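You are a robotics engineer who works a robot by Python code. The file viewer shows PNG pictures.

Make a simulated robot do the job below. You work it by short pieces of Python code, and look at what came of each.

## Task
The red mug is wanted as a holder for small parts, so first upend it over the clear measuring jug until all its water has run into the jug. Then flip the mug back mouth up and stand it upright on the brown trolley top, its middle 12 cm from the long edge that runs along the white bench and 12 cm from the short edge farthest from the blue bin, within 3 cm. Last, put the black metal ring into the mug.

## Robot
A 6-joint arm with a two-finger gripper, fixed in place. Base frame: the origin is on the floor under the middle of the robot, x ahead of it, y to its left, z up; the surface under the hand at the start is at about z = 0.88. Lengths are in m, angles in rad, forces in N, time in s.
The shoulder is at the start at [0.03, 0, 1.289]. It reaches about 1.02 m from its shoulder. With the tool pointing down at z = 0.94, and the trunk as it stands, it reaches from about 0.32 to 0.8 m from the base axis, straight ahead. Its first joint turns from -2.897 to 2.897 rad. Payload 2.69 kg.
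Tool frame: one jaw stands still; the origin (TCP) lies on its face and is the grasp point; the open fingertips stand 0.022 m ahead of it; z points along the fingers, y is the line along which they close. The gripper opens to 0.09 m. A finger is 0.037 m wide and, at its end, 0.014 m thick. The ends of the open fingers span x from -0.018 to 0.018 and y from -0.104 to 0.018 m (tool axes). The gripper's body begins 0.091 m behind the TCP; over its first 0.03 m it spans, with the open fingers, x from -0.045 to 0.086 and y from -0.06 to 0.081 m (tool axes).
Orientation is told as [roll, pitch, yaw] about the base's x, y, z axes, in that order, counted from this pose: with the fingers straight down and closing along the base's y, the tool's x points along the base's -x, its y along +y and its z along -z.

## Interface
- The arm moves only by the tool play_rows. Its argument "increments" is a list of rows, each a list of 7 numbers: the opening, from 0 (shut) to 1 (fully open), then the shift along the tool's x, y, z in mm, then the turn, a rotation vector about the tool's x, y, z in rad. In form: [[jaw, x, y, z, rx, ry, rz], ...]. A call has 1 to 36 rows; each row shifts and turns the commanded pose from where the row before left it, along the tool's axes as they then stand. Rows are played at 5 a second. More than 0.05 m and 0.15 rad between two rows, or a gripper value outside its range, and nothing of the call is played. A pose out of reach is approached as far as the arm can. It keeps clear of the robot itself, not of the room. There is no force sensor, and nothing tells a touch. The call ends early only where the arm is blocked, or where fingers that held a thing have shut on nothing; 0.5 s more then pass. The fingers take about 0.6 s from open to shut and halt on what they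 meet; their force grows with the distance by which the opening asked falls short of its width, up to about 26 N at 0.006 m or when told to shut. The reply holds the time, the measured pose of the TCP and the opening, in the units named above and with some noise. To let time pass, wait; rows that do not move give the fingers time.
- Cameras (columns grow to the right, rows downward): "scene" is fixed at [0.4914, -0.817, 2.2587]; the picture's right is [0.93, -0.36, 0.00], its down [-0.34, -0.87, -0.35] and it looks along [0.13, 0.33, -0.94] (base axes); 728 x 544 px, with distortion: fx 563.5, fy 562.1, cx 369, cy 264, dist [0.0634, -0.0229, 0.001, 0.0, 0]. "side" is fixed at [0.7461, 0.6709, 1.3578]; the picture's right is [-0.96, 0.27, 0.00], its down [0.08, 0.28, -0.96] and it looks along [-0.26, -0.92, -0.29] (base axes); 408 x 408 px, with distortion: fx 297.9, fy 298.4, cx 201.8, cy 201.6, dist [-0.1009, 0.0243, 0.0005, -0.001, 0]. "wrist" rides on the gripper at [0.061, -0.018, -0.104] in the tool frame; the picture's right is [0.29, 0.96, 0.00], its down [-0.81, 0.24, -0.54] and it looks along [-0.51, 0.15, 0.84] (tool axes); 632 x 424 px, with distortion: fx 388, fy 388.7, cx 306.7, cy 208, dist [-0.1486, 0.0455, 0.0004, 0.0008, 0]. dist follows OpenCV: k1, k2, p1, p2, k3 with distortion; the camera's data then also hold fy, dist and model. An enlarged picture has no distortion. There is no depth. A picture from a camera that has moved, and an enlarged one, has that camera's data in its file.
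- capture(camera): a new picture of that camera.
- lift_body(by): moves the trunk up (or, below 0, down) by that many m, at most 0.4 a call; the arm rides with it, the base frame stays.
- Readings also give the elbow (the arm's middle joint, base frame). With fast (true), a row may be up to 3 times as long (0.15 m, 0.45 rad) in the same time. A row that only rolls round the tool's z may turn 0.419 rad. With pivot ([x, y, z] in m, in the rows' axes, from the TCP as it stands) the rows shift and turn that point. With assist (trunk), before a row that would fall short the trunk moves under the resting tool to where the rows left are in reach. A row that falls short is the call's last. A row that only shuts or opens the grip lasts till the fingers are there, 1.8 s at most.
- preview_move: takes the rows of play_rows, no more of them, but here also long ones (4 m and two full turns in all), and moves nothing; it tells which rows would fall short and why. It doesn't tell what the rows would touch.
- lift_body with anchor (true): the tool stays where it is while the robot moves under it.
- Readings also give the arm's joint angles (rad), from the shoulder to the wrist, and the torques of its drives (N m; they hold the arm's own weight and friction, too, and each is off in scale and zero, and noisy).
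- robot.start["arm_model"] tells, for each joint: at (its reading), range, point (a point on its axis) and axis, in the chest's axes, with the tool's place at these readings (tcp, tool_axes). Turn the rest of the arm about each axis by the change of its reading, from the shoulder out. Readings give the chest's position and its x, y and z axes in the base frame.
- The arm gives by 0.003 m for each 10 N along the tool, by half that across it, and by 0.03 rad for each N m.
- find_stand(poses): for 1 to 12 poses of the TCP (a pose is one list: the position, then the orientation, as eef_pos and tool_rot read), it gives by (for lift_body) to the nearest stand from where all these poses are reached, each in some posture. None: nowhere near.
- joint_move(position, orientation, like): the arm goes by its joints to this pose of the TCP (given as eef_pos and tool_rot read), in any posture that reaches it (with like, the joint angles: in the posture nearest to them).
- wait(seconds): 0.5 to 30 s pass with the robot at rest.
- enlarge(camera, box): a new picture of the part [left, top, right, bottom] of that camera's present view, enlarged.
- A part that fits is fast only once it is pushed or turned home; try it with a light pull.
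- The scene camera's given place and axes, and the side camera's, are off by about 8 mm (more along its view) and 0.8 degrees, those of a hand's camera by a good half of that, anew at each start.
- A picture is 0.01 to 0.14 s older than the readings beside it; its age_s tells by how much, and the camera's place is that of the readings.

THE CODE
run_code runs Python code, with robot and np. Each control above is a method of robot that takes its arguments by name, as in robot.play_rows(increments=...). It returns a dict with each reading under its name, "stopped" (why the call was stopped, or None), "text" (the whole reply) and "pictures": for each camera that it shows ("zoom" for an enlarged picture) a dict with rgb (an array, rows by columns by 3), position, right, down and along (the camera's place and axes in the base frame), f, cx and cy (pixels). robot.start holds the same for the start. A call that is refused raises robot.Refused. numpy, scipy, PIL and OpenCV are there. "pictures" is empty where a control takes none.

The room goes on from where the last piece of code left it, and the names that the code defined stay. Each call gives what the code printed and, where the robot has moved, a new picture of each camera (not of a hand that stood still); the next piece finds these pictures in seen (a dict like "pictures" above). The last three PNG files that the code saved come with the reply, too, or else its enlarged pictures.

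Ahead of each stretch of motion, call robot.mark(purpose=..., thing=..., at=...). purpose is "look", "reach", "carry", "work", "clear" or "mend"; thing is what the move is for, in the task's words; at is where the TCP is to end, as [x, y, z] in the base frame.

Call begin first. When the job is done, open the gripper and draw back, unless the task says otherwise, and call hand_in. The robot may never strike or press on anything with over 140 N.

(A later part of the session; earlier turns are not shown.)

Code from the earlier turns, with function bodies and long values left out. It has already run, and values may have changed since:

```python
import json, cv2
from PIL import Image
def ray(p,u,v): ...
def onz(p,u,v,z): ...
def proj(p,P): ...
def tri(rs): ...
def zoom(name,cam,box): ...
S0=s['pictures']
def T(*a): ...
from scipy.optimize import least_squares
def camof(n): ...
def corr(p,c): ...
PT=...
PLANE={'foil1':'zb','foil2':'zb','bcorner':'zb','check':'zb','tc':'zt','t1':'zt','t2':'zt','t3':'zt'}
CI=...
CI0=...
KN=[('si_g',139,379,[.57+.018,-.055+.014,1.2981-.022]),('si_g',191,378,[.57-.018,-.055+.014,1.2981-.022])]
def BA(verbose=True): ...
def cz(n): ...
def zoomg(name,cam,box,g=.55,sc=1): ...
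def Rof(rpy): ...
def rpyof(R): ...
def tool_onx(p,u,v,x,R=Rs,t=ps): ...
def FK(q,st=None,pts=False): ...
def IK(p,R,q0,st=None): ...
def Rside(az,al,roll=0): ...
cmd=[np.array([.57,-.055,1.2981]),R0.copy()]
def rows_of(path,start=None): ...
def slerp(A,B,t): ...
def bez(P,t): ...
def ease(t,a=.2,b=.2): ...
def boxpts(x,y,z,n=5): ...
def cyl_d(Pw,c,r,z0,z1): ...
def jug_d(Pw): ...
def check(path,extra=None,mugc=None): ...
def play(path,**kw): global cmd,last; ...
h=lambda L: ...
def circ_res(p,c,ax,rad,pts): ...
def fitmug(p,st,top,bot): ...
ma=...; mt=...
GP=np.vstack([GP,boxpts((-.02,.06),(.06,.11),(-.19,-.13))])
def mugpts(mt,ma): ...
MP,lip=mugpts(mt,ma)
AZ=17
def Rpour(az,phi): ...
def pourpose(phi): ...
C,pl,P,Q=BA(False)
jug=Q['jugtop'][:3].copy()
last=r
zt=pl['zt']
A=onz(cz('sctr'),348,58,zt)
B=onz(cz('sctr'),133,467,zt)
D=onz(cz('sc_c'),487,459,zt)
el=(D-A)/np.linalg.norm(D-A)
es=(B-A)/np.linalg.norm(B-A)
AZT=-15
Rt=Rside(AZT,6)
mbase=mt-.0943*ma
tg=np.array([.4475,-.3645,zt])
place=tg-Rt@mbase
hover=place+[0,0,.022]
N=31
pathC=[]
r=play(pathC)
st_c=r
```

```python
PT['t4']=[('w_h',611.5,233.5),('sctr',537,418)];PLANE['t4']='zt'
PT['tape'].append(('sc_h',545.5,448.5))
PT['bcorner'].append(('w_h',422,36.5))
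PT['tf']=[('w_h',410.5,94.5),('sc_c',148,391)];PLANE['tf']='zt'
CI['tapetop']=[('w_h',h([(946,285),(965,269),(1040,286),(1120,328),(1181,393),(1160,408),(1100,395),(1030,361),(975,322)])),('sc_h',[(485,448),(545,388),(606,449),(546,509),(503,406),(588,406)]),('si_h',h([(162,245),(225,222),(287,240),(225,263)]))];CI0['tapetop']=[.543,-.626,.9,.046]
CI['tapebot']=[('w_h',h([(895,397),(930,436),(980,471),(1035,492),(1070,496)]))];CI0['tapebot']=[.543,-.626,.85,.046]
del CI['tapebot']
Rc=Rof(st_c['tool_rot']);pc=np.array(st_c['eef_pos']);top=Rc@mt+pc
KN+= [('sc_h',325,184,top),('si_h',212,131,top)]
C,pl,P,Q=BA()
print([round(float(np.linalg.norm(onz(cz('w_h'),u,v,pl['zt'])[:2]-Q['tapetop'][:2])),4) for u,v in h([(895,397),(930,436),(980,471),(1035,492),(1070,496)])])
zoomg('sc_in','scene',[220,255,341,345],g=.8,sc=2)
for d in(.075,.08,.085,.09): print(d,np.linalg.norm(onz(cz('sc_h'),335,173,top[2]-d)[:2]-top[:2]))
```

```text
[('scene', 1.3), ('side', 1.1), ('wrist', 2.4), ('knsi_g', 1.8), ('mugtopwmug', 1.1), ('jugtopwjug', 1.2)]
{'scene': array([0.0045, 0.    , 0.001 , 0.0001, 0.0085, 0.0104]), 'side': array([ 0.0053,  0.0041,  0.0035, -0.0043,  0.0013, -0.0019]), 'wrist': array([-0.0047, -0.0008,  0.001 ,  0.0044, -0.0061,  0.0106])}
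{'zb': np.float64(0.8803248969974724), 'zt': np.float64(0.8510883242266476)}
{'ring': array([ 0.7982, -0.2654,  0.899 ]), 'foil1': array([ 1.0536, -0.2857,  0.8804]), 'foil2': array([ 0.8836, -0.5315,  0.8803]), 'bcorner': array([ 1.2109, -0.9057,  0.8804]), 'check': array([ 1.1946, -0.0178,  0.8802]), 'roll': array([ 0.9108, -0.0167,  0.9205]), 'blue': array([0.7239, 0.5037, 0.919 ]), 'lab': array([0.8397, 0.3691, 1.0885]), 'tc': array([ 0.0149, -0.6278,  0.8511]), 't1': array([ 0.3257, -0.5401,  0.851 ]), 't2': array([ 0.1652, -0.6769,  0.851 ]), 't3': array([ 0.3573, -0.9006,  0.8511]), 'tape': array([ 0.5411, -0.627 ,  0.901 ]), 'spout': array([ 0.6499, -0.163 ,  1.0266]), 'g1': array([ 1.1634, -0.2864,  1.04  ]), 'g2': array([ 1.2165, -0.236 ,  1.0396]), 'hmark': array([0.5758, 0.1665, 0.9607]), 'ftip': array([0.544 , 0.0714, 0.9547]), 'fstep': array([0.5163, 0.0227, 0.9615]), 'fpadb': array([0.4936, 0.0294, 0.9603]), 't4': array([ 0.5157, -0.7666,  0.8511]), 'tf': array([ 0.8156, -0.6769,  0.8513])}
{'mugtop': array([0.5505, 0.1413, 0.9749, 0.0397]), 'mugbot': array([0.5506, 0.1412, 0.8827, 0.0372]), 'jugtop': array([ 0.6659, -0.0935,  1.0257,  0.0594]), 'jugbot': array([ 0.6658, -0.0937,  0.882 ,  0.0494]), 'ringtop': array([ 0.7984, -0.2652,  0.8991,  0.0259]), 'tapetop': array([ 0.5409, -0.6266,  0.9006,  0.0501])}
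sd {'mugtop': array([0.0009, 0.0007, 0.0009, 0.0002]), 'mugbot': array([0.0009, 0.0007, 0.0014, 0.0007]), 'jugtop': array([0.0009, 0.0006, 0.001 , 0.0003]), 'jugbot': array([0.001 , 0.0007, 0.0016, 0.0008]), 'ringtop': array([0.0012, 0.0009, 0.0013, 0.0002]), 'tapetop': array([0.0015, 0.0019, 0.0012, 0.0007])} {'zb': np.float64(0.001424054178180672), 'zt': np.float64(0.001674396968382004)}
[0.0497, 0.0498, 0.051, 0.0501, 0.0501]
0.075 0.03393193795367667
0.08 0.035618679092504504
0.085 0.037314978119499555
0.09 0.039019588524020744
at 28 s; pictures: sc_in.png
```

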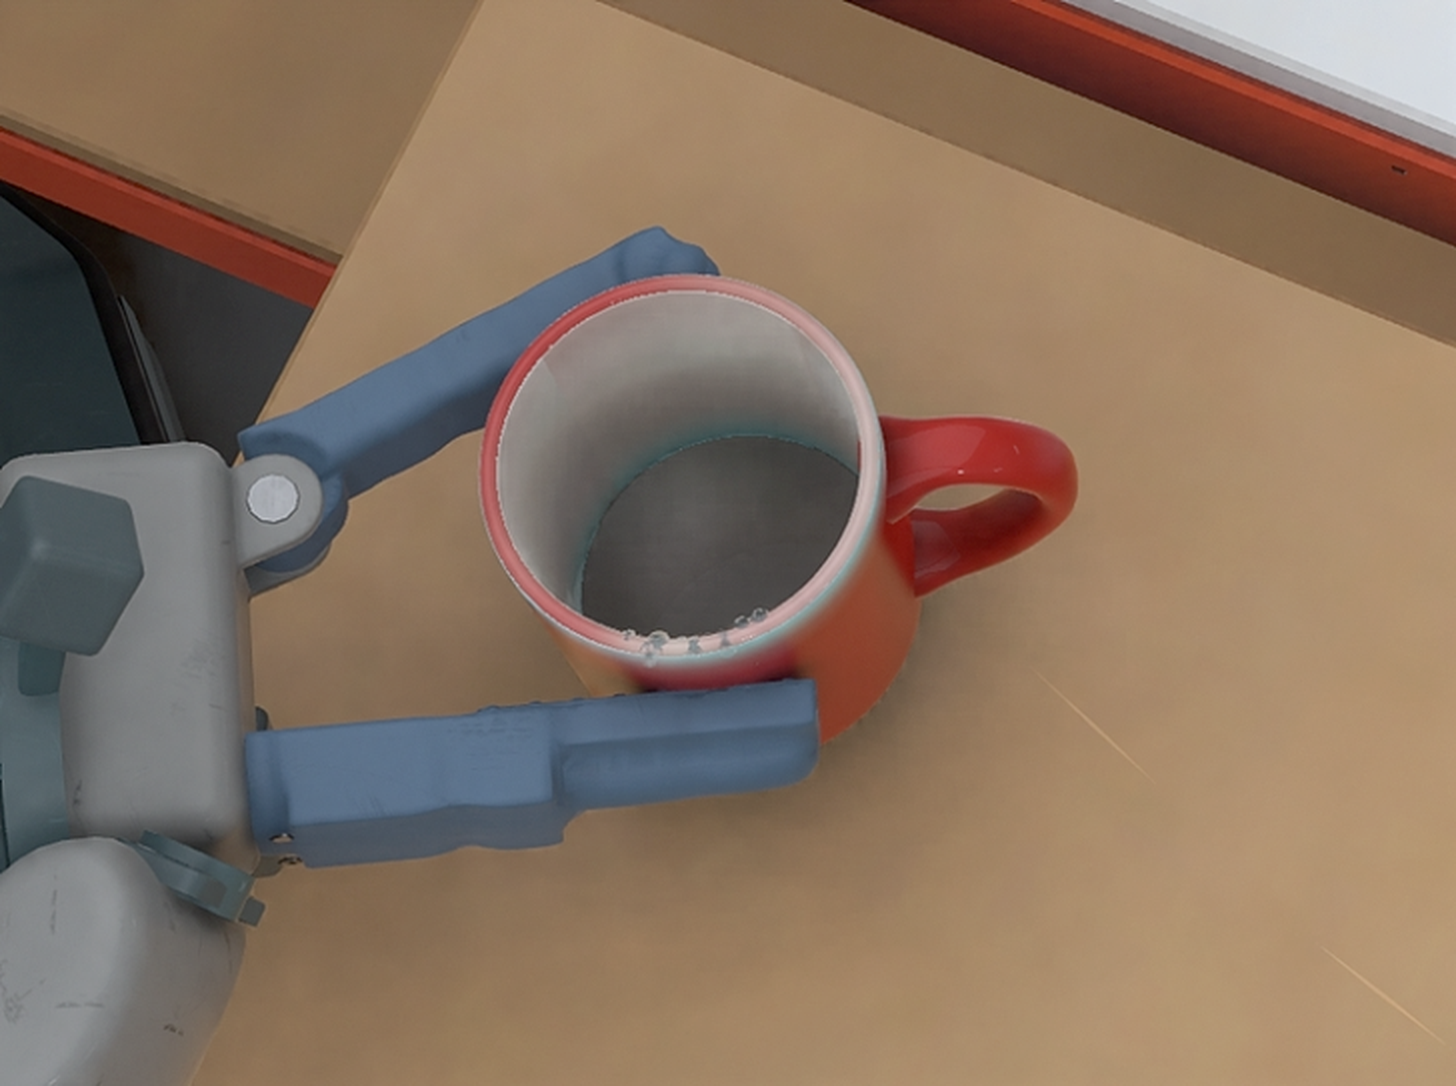

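```python
zt=pl['zt'];zb=pl['zb']
A=onz(cz('sc_t2'),221,100,zt);B=onz(cz('sctr'),132,467,zt);D=onz(cz('sc_c'),487,458,zt)
el=(D-A)/np.linalg.norm(D-A);es=(B-A)/np.linalg.norm(B-A);tg=A+.12*el+.12*es;print(A,tg)
basenow=Rc@(mt-.0946*ma)+pc;print(basenow,Rc@ma)
d=tg-basenow+[0,0,-.001];print(d)
p0=cmd[0].copy()
path=[(p0+d*[a,a,b],Rt,0) for a,b in[(.4,.25),(.8,.58),(1,.82),(1,.94),(1,1)]]
r=play(path);st_d=r
zoomg('si_pl','side',[170,195,238,263],g=1,sc=2)
```

```text
[ 0.4452 -0.1946  0.8511] [ 0.4455 -0.3643  0.8511]
[ 0.4475 -0.3645  0.8727] [0.0027 0.0057 1.    ]
[-0.002   0.0002 -0.0226]
t: 29.4
eef_pos: [0.4327, -0.4, 0.9034]
tool_rot: [-0.011, 1.466, 2.871]
gripper_width: 0.0799
joint angles: [1.096, 1.431, 0.0, 1.892, 2.311, 1.592, -0.136]
joint torques: [-0.23, -21.86, -1.41, -1.63, -0.95, 1.93, -0.06]
elbow: [0.2142, -0.3627, 1.3057]
joints allow a turn about the tool's z of: [3.142, -2.793]
trunk travel left (down, up): [-0.358, 0.182]
chest position: [0.0026, -0.0035, 1.2882]
chest axes: [[1.0, 0.0, -0.002], [0.0, 1.0, 0.0028], [0.002, -0.0028, 1.0]]
stopped None err [-0.0002 -0.0009  0.0023] [ 0.0023 -0.0001  0.0009]
at 29 s; pictures: scene, wrist, side, si_pl.png
```

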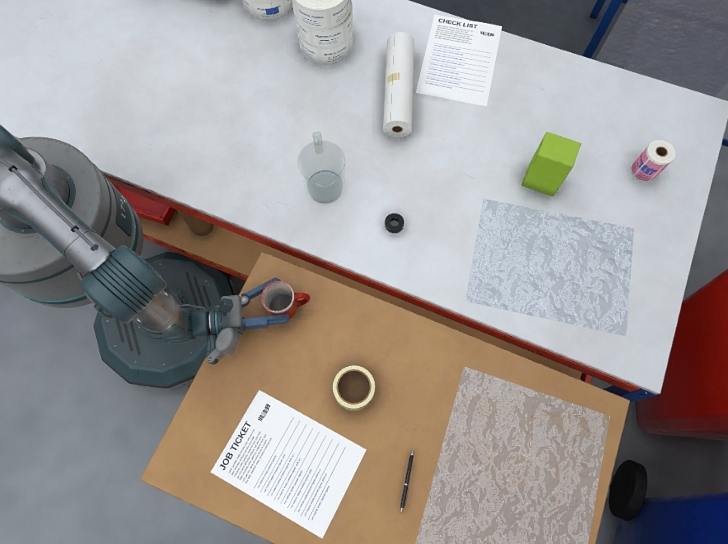

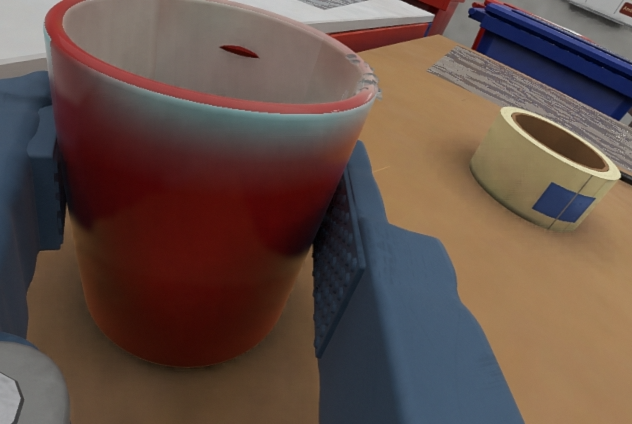

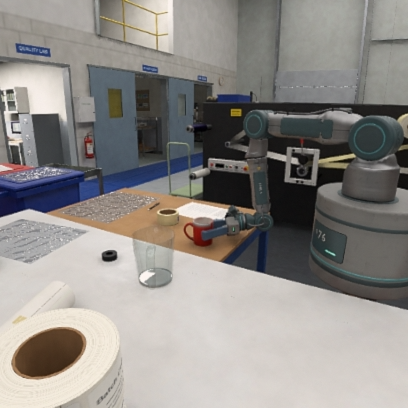

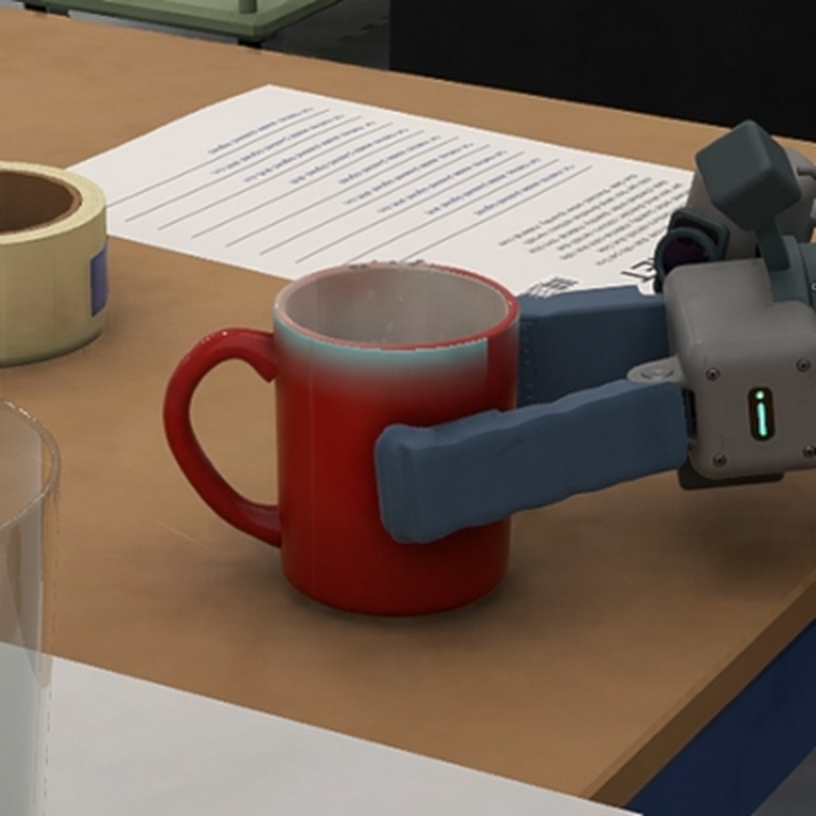

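```python
w=cz('sc_in')
for nm,u,v,x in [('hinge',273,497,.019),('mov out root',242,431,.017),('mov out',450,331,.017),('mov out',620,247,.017),('knob out',658,227,.016),('knob end',708,252,-.012),('fix in tip',812,680,.016),('fix out tip',816,712,.016),('fix ridge',810,775,-.012),('fix step',552,797,.018),('fix root in',250,735,.018),('fix root out',252,820,.018)]:
    print(nm,tool_onx(w,u/2,v/2,x,Rc,pc))
w=cz('w_h')
for nm,u,v,x in [('padback near',138,318,.0123),('padback far',155,484,-.0123),('padtip',133,220,.0123),('knob',116,150,.012),('knob',60,158,.016)]: print(nm,tool_onx(w,u/2,v/2,x,Rc,pc))
w=cz('w_k')
for nm,u,v,x in [('open padtip near',390,312,.0123),('open padback near',385,740,.0123),('knob',140,52,.012),('knob',300,90,.012),('knob',400,185,.012),('knob',435,210,.012),('knob',468,292,.012),('knob far',532,820,-.012)]: print(nm,tool_onx(w,u/2,v/2,x))
w=cz('si_pl');Rd=Rof(st_d['tool_rot']);pd=np.array(st_d['eef_pos'])
for nm,u,v,y in [('knob end',378,480,-.09),('knob top',400,423,-.088),('knob bot',410,544,-.097)]:
    o,dd=ray(w,u/2,v/2);o=Rd.T@(o-pd);dd=Rd.T@dd;print(nm,o+dd*(y-o[1])/dd[1])
ring=Q['ringtop'][:3].copy();print(ring,ring[2]-zb,[round(float(np.linalg.norm(onz(cz('wring'),u,v,ring[2])[:2]-ring[:2])),4) for u,v in[(267,212),(363,243),(310,185),(322,271)]])
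zoomg('sc_r','scene',[334,178,455,268],g=.55,sc=2);zoomg('si_r','side',[76,222,144,290],g=.55,sc=2)
```

```text
hinge [ 0.019  -0.0468 -0.0823]
mov out root [ 0.017  -0.0619 -0.088 ]
mov out [ 0.017  -0.0798 -0.0458]
mov out [ 0.017  -0.095  -0.0107]
knob out [ 0.016  -0.0991 -0.0028]
knob end [-0.012  -0.1029  0.0066]
fix in tip [ 0.016  -0.0001  0.0215]
fix out tip [0.016  0.0066 0.0218]
fix ridge [-0.012   0.0118  0.0196]
fix step [ 0.018   0.0199 -0.0311]
fix root in [ 0.018   0.0018 -0.089 ]
fix root out [ 0.018   0.0192 -0.0894]
padback near [ 0.0123 -0.0685 -0.0286]
padback far [-0.0123 -0.0676 -0.0296]
padtip [ 0.0123 -0.0834 -0.003 ]
knob [ 0.012  -0.1011  0.0235]
knob [ 0.016  -0.0971  0.0036]
open padtip near [ 0.0123 -0.0893 -0.0058]
open padback near [ 0.0123 -0.0722 -0.0332]
knob [ 0.012  -0.1106  0.0128]
knob [ 0.012  -0.1049  0.0134]
knob [ 0.012  -0.0966  0.0064]
knob [ 0.012  -0.0944  0.0049]
knob [ 0.012  -0.0891 -0.0018]
knob far [-0.012  -0.0901 -0.0003]
knob end [ 0.0037 -0.09    0.0102]
knob top [ 0.0212 -0.088   0.0015]
knob bot [-0.0159 -0.097   0.0023]
[ 0.7984 -0.2652  0.8991] 0.01876198683674357 [0.0125, 0.0122, 0.0126, 0.0121]
at 29 s; pictures: sc_r.png, si_r.png
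```

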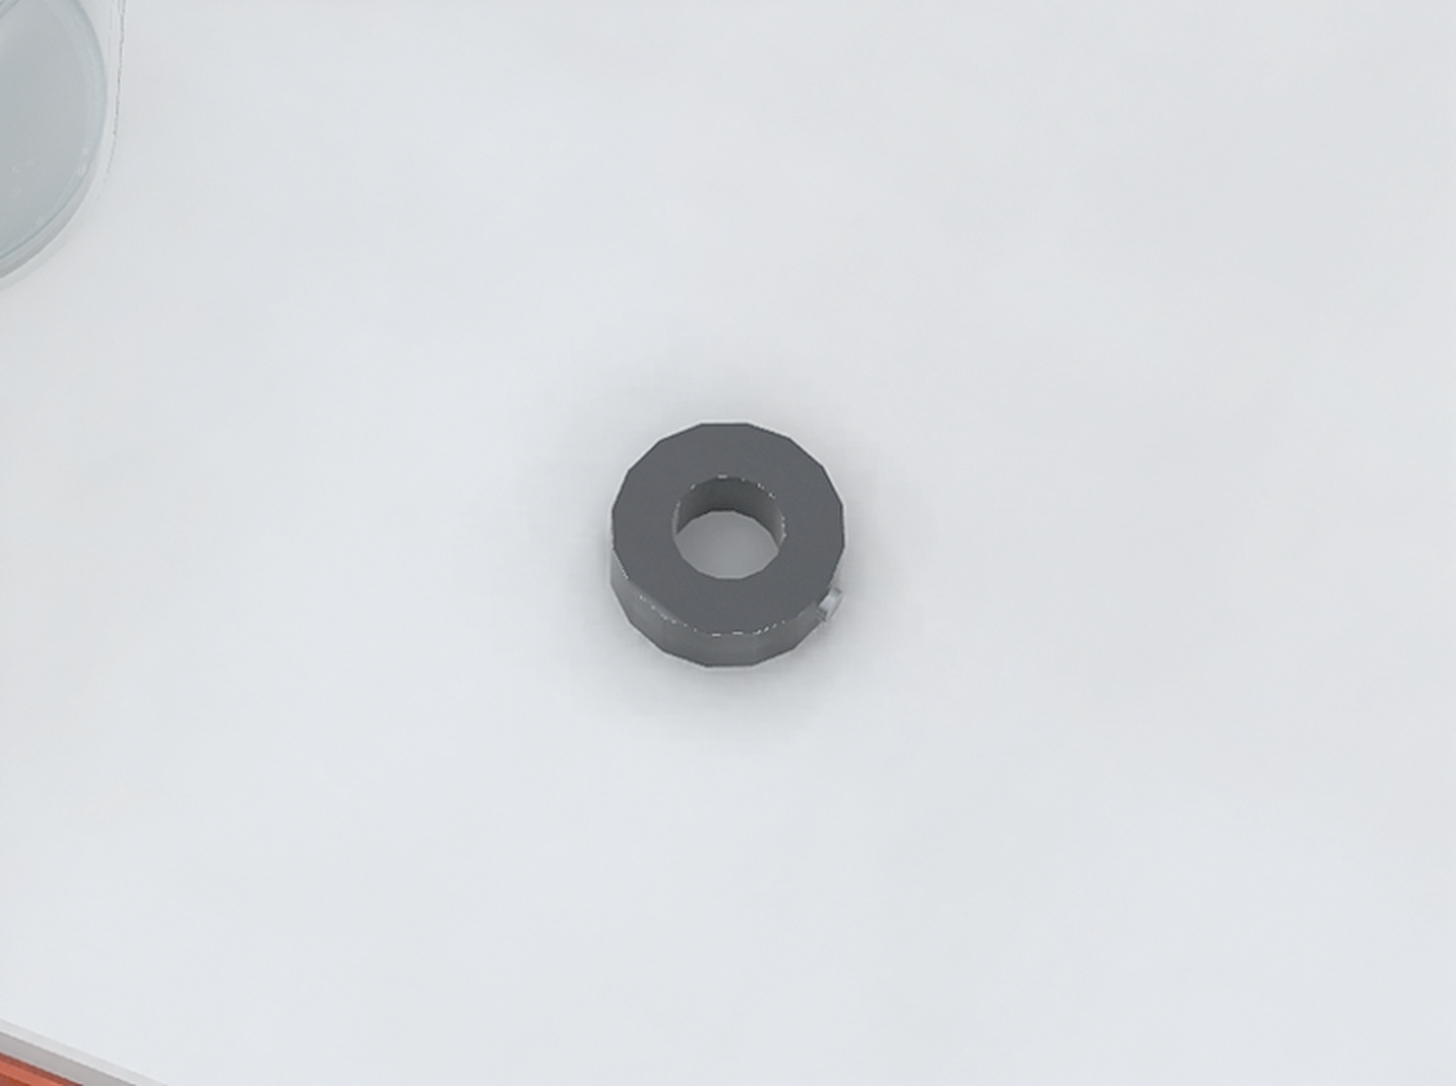

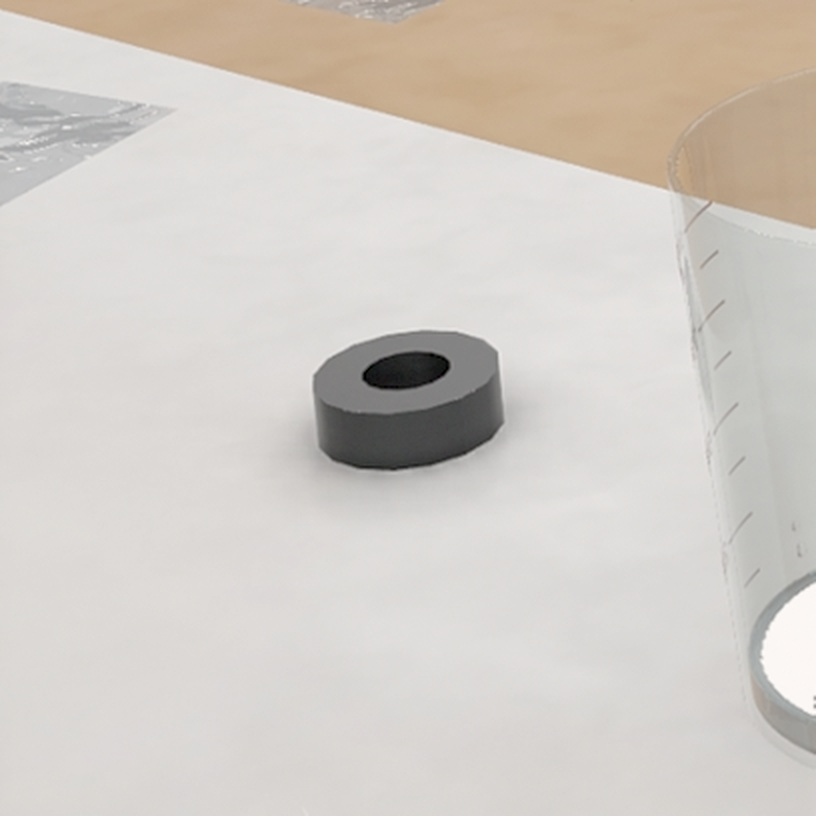

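```python
w=cz('sc_r');cc=onz(w,728/2,528/2,ring[2])
for u,v in[(843,595),(828,623)]:
    d=onz(w,u/2,v/2,ring[2]-.009)-cc;print('screw',np.degrees(np.arctan2(d[1],d[0])),np.hypot(*d[:2]))
for u,v in[(702,423),(748,423),(792,438),(826,468),(843,507),(658,441)]:
    d=onz(w,u/2,v/2,ring[2])-cc;print('vertex',np.degrees(np.arctan2(d[1],d[0])).round(1),np.hypot(*d[:2]).round(4))
mugT=Rd@mt+pd;print(mugT,cc)
p0=cmd[0].copy();pclr=p0+Rt@[0,.012,-.035]+[0,0,.085]
N=8
pathD=[(p0,Rt,1)]+[(bez([p0,p0+Rt@[0,.011,-.035]+[0,0,.004],pclr-[0,0,.045],pclr],ease(i/N,.3,.3)),Rt,1) for i in range(1,N+1)]
Rr=Rside(0,68)
rmid=np.r_[ring[:2],zb+.0094];gr=rmid-Rr@[-.005,-.027,.0195];prer=gr+[-.008,-.005,.04]
N=17
pathE=[]
for i in range(1,N+1):
    t=ease(i/N,.25,.3)
    pathE.append((bez([pclr,pclr+[.03,0,.075],prer+[-.08,-.02,.12],prer],t),Rside(AZT*(1-t)**2+14*np.sin(np.pi*t),6+62*t),1-.2*t))
check(pathD+pathE,None,mugT);print(gr,IK(gr,Rr,[.3,1.2,0,.9,.3,.8,2.6]))
```

```text
screw -47.19677665429038 0.02826964637135648
screw -62.32234462656436 0.029022345854794136
vertex 79.8 0.026
vertex 57.2 0.026
vertex 34.4 0.0262
vertex 11.7 0.0263
vertex -10.6 0.0259
vertex 103.7 0.0259
[ 0.4454 -0.3643  0.9444] [ 0.7985 -0.2657  0.8991]
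0 [ 0.433 -0.399  0.901] [ 1.09  1.44  1.88  2.32  1.59 -0.14] e0.000 step 0 0.000 zmin 0.866 jug 0.224 mug -0.003 
1 [ 0.429 -0.399  0.902] [ 1.1   1.44  1.89  2.31  1.59 -0.14] e0.000 step 4 0.000 zmin 0.867 jug 0.227 mug -0.002 
2 [ 0.419 -0.4    0.906] [ 1.12  1.43  1.91  2.29  1.59 -0.15] e0.000 step 11 0.000 zmin 0.871 jug 0.235 mug 0.001 
3 [ 0.408 -0.4    0.917] [ 1.15  1.41  1.94  2.26  1.6  -0.16] e0.000 step 15 0.000 zmin 0.881 jug 0.245 mug 0.005 
4 [ 0.401 -0.401  0.931] [ 1.17  1.37  1.98  2.24  1.59 -0.17] e0.000 step 16 0.000 zmin 0.896 jug 0.251 mug 0.008 
5 [ 0.397 -0.401  0.95 ] [ 1.18  1.32  2.02  2.23  1.59 -0.16] e0.000 step 19 0.000 zmin 0.915 jug 0.254 mug 0.011 
6 [ 0.396 -0.402  0.97 ] [ 1.18  1.27  2.07  2.23  1.59 -0.16] e0.000 step 21 0.000 zmin 0.935 jug 0.255 mug 0.013 
7 [ 0.396 -0.402  0.985] [ 1.18  1.23  2.09  2.23  1.58 -0.15] e0.000 step 14 0.000 zmin 0.950 jug 0.255 mug 0.023 
8 [ 0.396 -0.402  0.99 ] [ 1.18  1.22  2.1   2.23  1.58 -0.15] e0.000 step 5 0.000 zmin 0.955 jug 0.255 mug 0.027 
9 [ 0.397 -0.402  0.992] [ 1.18  1.21  2.11  2.22  1.56 -0.14] e0.000 step 2 0.016 zmin 0.958 jug 0.255 mug 0.028 
10 [ 0.401 -0.401  0.998] [ 1.19  1.17  2.11  2.18  1.5  -0.12] e0.000 step 7 0.048 zmin 0.967 jug 0.254 mug 0.033 
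11 [ 0.409 -0.4    1.008] [ 1.18  1.12  2.1   2.13  1.41 -0.07] e0.000 step 13 0.079 zmin 0.981 jug 0.250 mug 0.040 
12 [ 0.426 -0.396  1.019] [1.15 1.05 2.09 2.07 1.3  0.  ] e0.000 step 21 0.107 zmin 0.995 jug 0.239 mug 0.050 
13 [ 0.452 -0.39   1.03 ] [1.1  0.98 2.06 2.   1.17 0.1 ] e0.000 step 30 0.122 zmin 1.005 jug 0.220 mug 0.060 
14 [ 0.485 -0.381  1.038] [1.02 0.93 2.01 1.94 1.04 0.21] e0.000 step 35 0.113 zmin 1.011 jug 0.195 mug 0.068 
15 [ 0.522 -0.371  1.042] [0.94 0.9  1.94 1.88 0.92 0.33] e0.000 step 38 0.103 zmin 1.015 jug 0.164 mug 0.084 
16 [ 0.561 -0.36   1.043] [0.85 0.89 1.86 1.81 0.8  0.47] e0.000 step 41 0.095 zmin 1.015 jug 0.130 mug 0.106 
17 [ 0.603 -0.349  1.04 ] [0.76 0.9  1.77 1.72 0.67 0.64] e0.000 step 43 0.089 zmin 1.012 jug 0.097 mug 0.123 
18 [ 0.644 -0.337  1.033] [0.68 0.93 1.65 1.58 0.56 0.86] e0.000 step 43 0.088 zmin 1.004 jug 0.068 mug 0.139 
19 [ 0.683 -0.326  1.022] [0.6  0.98 1.52 1.35 0.47 1.17] e0.000 step 43 0.090 zmin 0.993 jug 0.055 mug 0.162 
20 [ 0.72  -0.316  1.007] [0.53 1.05 1.37 1.02 0.42 1.59] e0.000 step 41 0.094 zmin 0.978 jug 0.055 mug 0.187 
21 [ 0.748 -0.308  0.99 ] [0.48 1.12 1.22 0.68 0.44 2.  ] e0.000 step 34 0.088 zmin 0.961 jug 0.064 mug 0.209 
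22 [ 0.768 -0.302  0.974] [0.45 1.2  1.08 0.46 0.5  2.27] e0.000 step 26 0.071 zmin 0.945 jug 0.071 mug 0.223 
23 [ 0.78  -0.299  0.961] [0.43 1.26 0.97 0.34 0.56 2.43] e0.000 step 18 0.052 zmin 0.933 jug 0.077 mug 0.232 
24 [ 0.786 -0.298  0.953] [0.42 1.3  0.89 0.28 0.6  2.52] e0.000 step 10 0.031 zmin 0.925 jug 0.081 mug 0.237 
25 [ 0.788 -0.297  0.95 ] [0.41 1.31 0.87 0.26 0.62 2.54] e0.000 step 3 0.011 zmin 0.922 jug 0.083 mug 0.238 
every row is in reach
[ 0.7957 -0.2922  0.9097] (array([0.4038, 1.4178, 0.    , 0.7606, 0.2509, 0.6226, 2.5581]), np.float64(3.8169093305627895e-16))
at 29 s; pictures: scene, wrist, side
```

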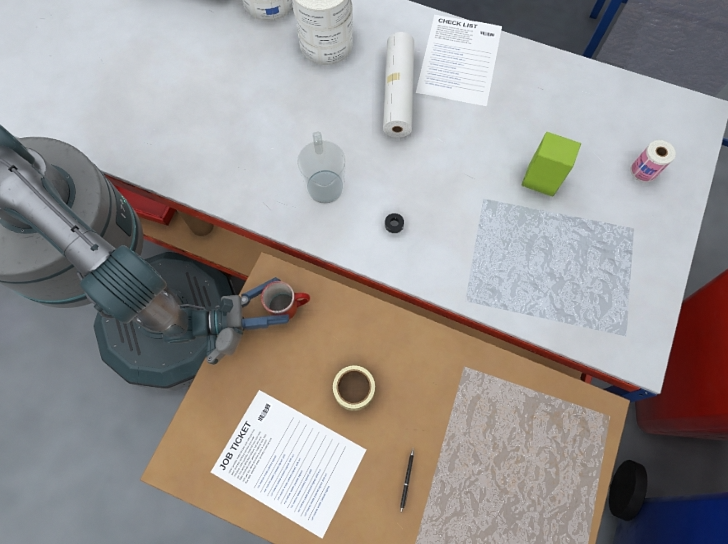

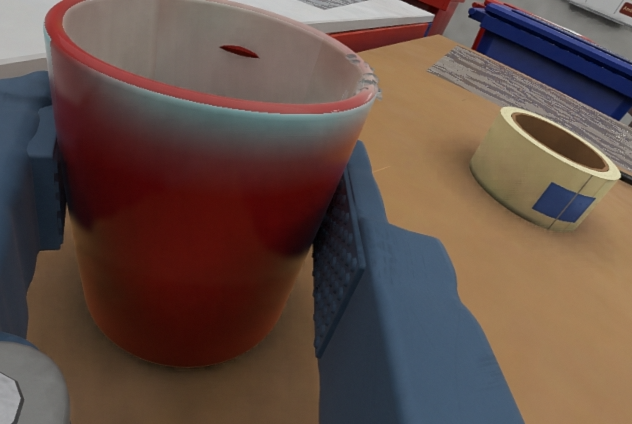

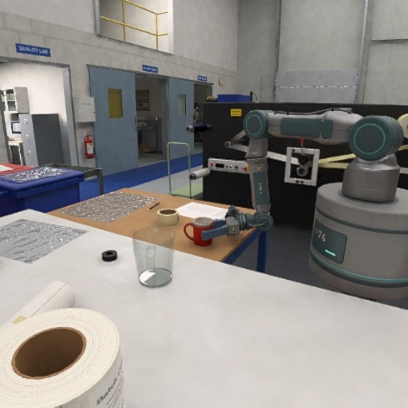

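```python
N=19;pathE=[]
for i in range(1,N+1):
    t=ease(i/N,.3,.3);u=1-(1-t)**1.6
    pathE.append((bez([pclr,pclr+[.03,0,.075],prer+[-.08,-.02,.12],prer],t),Rside(AZT*(1-t)**2+10*np.sin(np.pi*t),6+62*u),1-.2*min(1,max(0,(i-6)/5))))
q=np.array(last['joint angles']);qs=[]
for p,R,_ in pathD+pathE: q,_e=IK(p,R,q);qs.append(q)
rw=np.array(rows_of(pathD+pathE));mx=np.linalg.norm(rw[:,4:],axis=1).max()
cj=min(jug_d(GP@R.T+p) for p,R,_ in pathE);cm=min(cyl_d(GP@R.T+p,mugT,.04,.8,mugT[2]) for p,R,_ in pathE)
pv=robot.preview_move(increments=rw.tolist())['text'];print(np.abs(np.diff(qs,axis=0)).max(0),mx,cj,cm,pv)
assert mx<.15 and cj>.04 and cm>.02 and 'every row' in pv
robot.mark(purpose='clear',thing='red mug',at=[float(v) for v in pclr])
r=play(pathD)
assert r['stopped'] is None and r['gripper_width']>.088
robot.mark(purpose='reach',thing='black metal ring',at=[float(v) for v in gr])
r=play(pathE);st_e=r
zoomg('si_e','side',[66,195,156,285],g=.7,sc=2);zoom('sc_e','scene',[225,235,346,325]);zoomg('w_e','wrist',[0,0,632,424],g=.7,sc=2)
```

```text
[0.085  0.0822 0.     0.1505 0.3031 0.1588 0.3647] 0.12523903932196545 0.052953064106671485 0.02795330862263447 every row is in reach
t: 32.6
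eef_pos: [0.3961, -0.4025, 0.9921]
tool_rot: [-0.017, 1.464, 2.865]
gripper_width: 0.09
joint angles: [1.19, 1.211, 0.0, 2.112, 2.22, 1.576, -0.147]
joint torques: [-0.23, -20.15, -1.51, -1.99, -0.68, 2.15, -0.15]
elbow: [0.1747, -0.3654, 1.395]
joints allow a turn about the tool's z of: [3.142, -2.793]
trunk travel left (down, up): [-0.358, 0.182]
chest position: [0.0017, -0.003, 1.2888]
chest axes: [[1.0, 0.0, -0.0016], [0.0, 1.0, 0.0027], [0.0016, -0.0027, 1.0]]
stopped None err [-0.     -0.0008  0.0023] [ 0.0023 -0.0021  0.0016]
t: 36.9
eef_pos: [0.7871, -0.2966, 0.9504]
tool_rot: [-0.001, 0.382, -3.137]
gripper_width: 0.0722
joint angles: [0.419, 1.29, 0.0, 0.909, 0.276, 0.606, 2.515]
joint torques: [0.04, -28.76, -1.65, -9.18, -0.02, -0.82, -0.25]
elbow: [0.3959, -0.1627, 1.364]
joints allow a turn about the tool's z of: [0.349, -5.411]
trunk travel left (down, up): [-0.358, 0.182]
chest position: [0.0057, -0.0023, 1.2889]
chest axes: [[1.0, 0.0, -0.0041], [0.0, 1.0, 0.0016], [0.0041, -0.0016, 1.0]]
stopped None err [-0.0006  0.0006  0.0007] [ 0.0027 -0.002  -0.0043]
at 37 s; pictures: scene, wrist, side, si_e.png, sc_e.png, w_e.png
```

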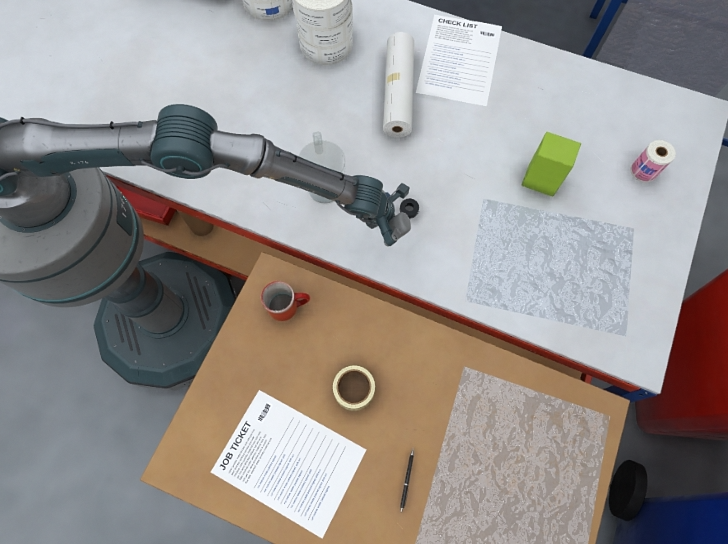

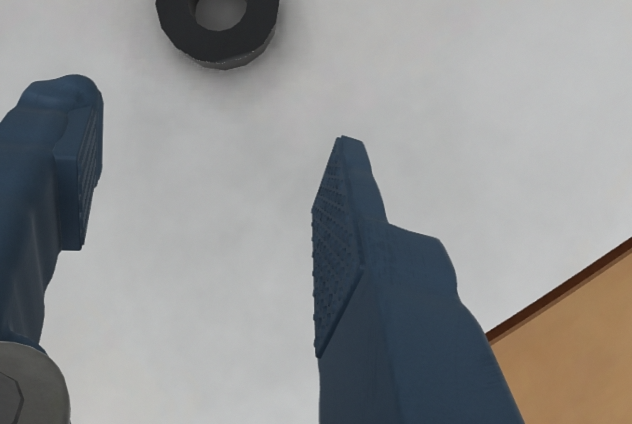

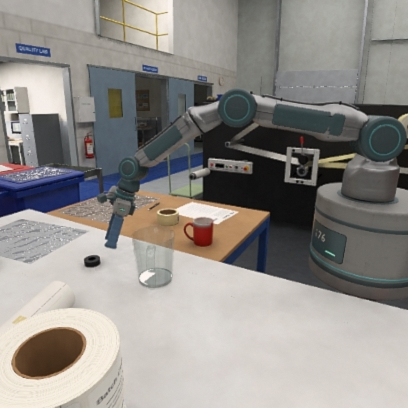

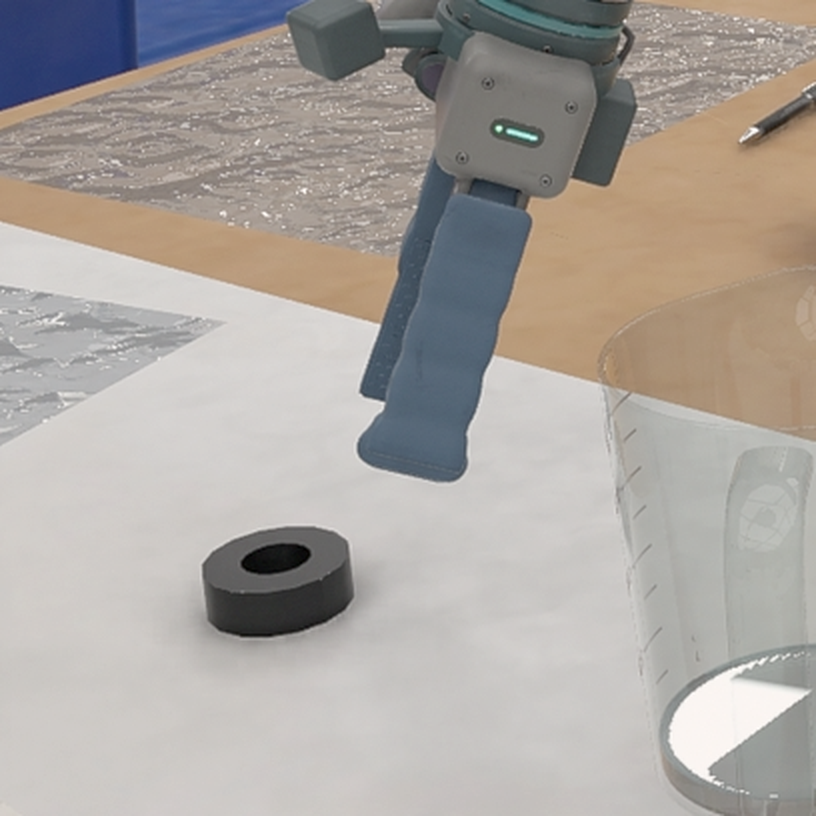

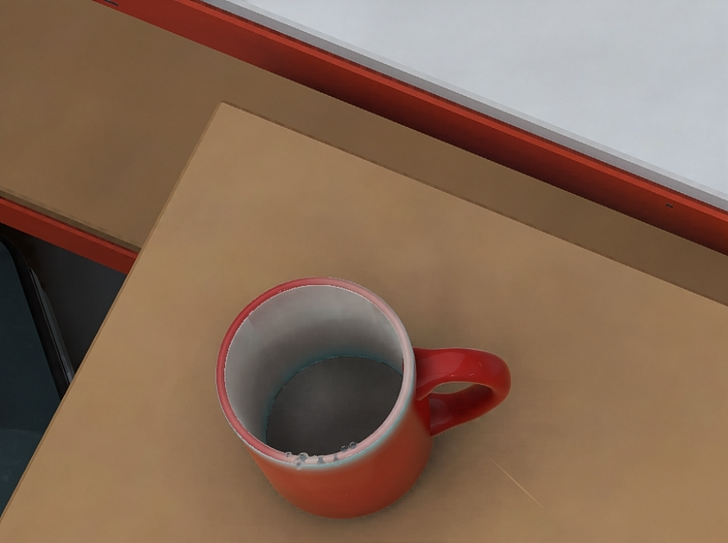

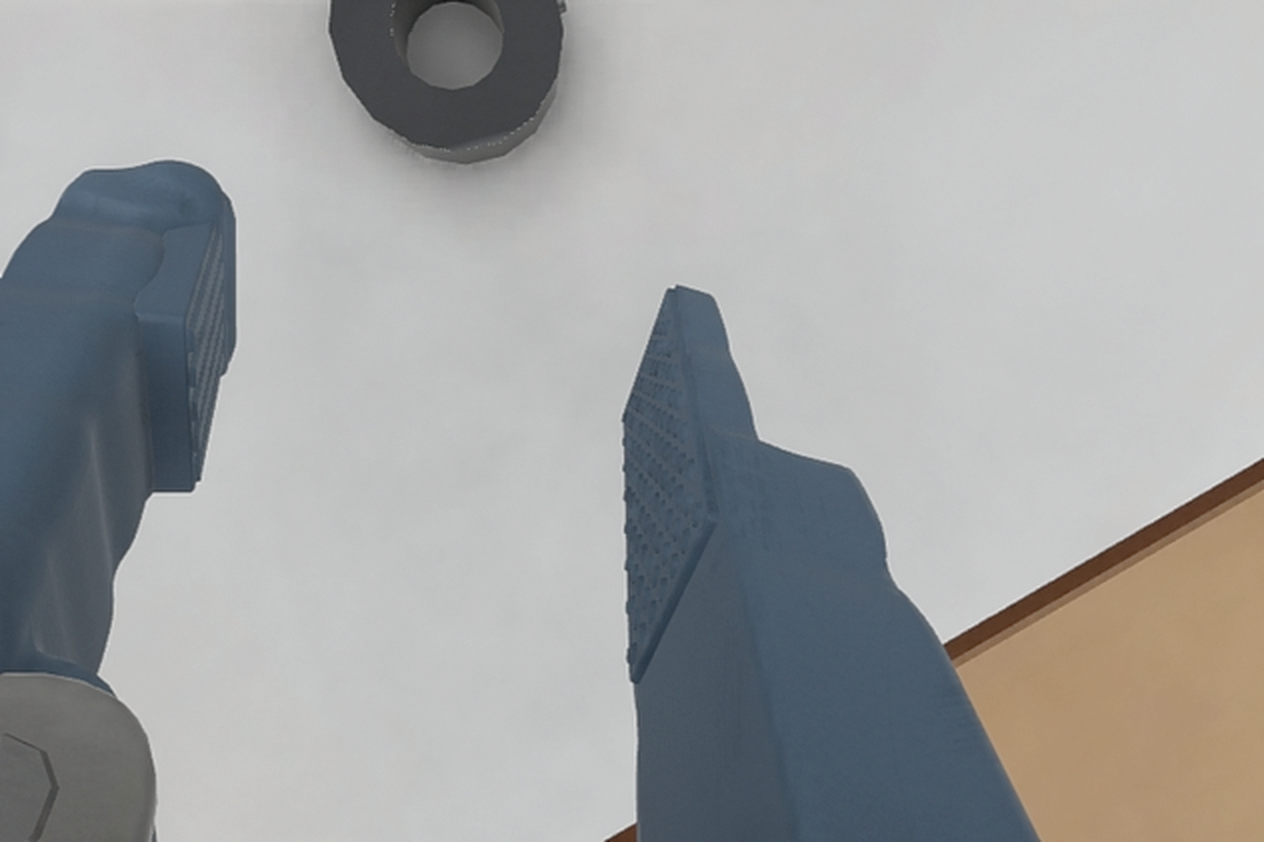

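```python
zoomg('sc_r2','scene',[334,163,455,253],g=.55,sc=2);zoomg('w_r2','wrist',[130,0,310,120],g=.55,sc=2)
a=cv2.GaussianBlur(S0['scene']['rgb'],(5,5),0).astype(float);b=cv2.GaussianBlur(seen['scene']['rgb'],(5,5),0).astype(float)
Image.fromarray(np.clip(np.abs(a-b*a.mean()/b.mean())*5,0,255).astype('uint8')).save('diff.png')
print(onz(cz('w_e'),447/2,33/2,ring[2]),onz(cz('si_e'),138,278.5,ring[2]),tri([ray(cz('w_e'),447/2,33/2),ray(cz('si_e'),138,278.5)]))
def fitc(obs,z,r,free=False):
    f=lambda x:np.concatenate([circ_res(cz(n),np.r_[x[:2],x[2] if free else z],np.array([0,0,1.]),r,pts) for n,pts in obs])
    n,pts=obs[0];c0=onz(cz(n),*np.mean(pts,0),z);o=least_squares(f,c0 if free else c0[:2],x_scale=.01);return o.x,np.abs(o.fun).max()
mc,e=fitc([('sc_e',[(216,378),(320,278),(415,370),(310,466),(245,308),(388,305),(245,441),(388,436)])],mugT[2],.0397)
print('mug',mc,e,(mc-A[:2])@el[:2],(mc-A[:2])@es[:2])
```

```text
[ 0.8524 -0.2403  0.8991] [ 0.8417 -0.2462  0.8991] (array([ 0.846 , -0.2412,  0.903 ]), [np.float64(0.0051235957544175665), np.float64(0.0051235957544175205)])
mug [ 0.4471 -0.3624] 2.51505834505316 0.11982929971042573 0.11761154406500582
at 37 s; pictures: sc_r2.png, w_r2.png, diff.png
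```

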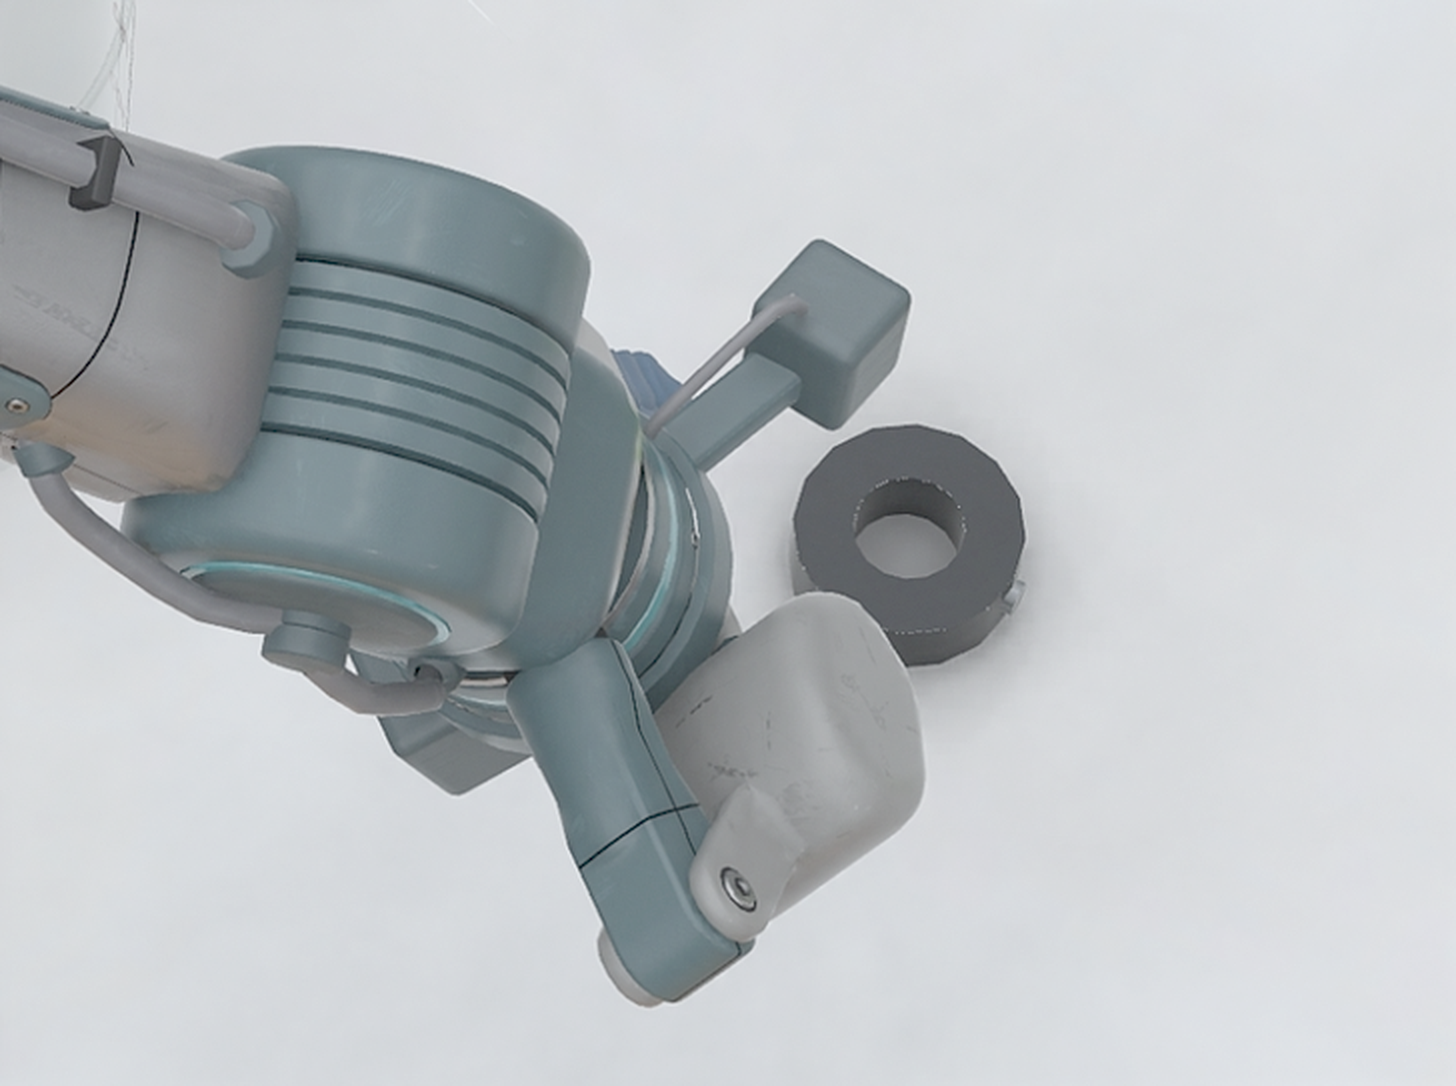

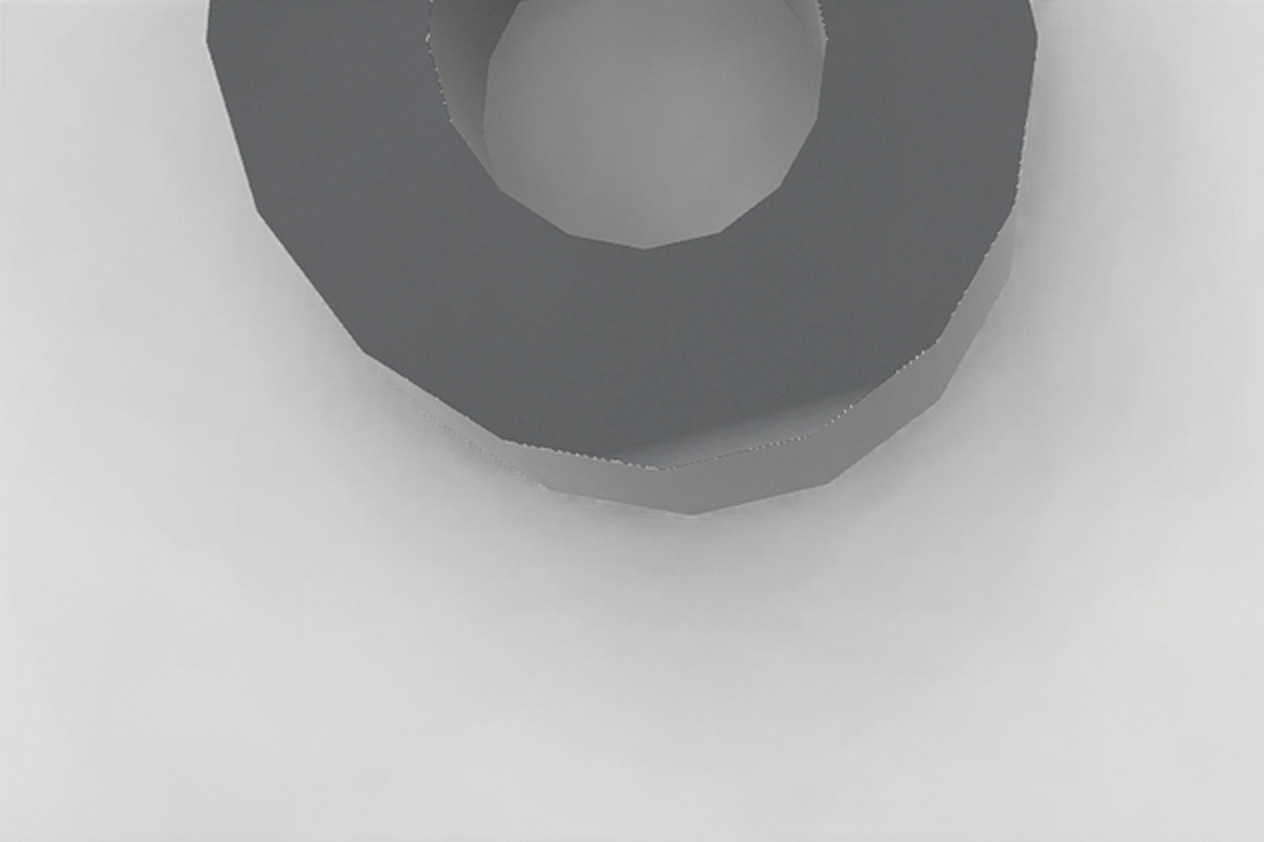

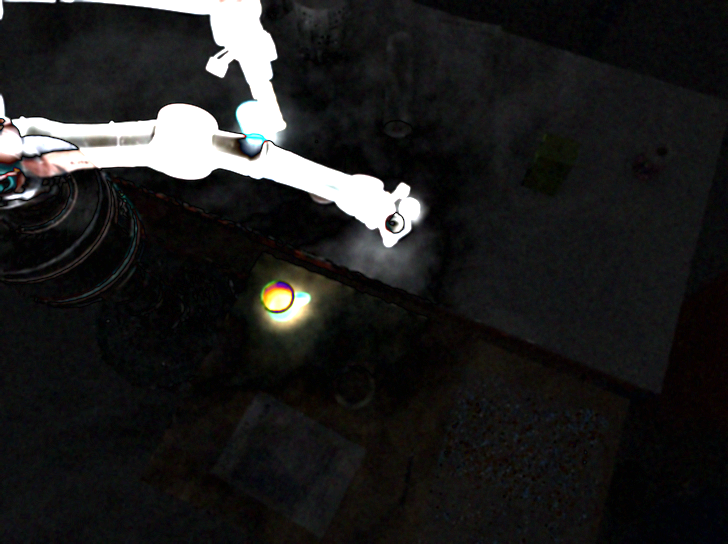

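```python
print('scene',onz(cz('sc_r2'),909.5/2,528/2,ring[2]))
print('wrist',fitc([('w_r2',h([(207,40),(259,213),(364,352),(506,441),(661,469),(813,435),(936,343),(1014,206),(1037,38)]))],ring[2],.0261),fitc([('w_r2',h([(207,40),(259,213),(364,352),(506,441),(661,469),(813,435),(936,343),(1014,206),(1037,38)]))],ring[2],.0261,True))
zoomg('si_e2','side',[66,195,156,285],g=.7,sc=2);zoomg('w_r3','wrist',[130,0,310,120],g=.55,sc=2)
print(robot.capture(camera='wrist')['text'])
```

```text
scene [ 0.853  -0.2403  0.8991]
wrist (array([ 0.8535, -0.2402]), np.float64(2.978325960331185)) (array([ 0.8537, -0.2399,  0.8967]), np.float64(0.28080849986893025))
taken
at 37 s; pictures: si_e2.png, w_r3.png
```

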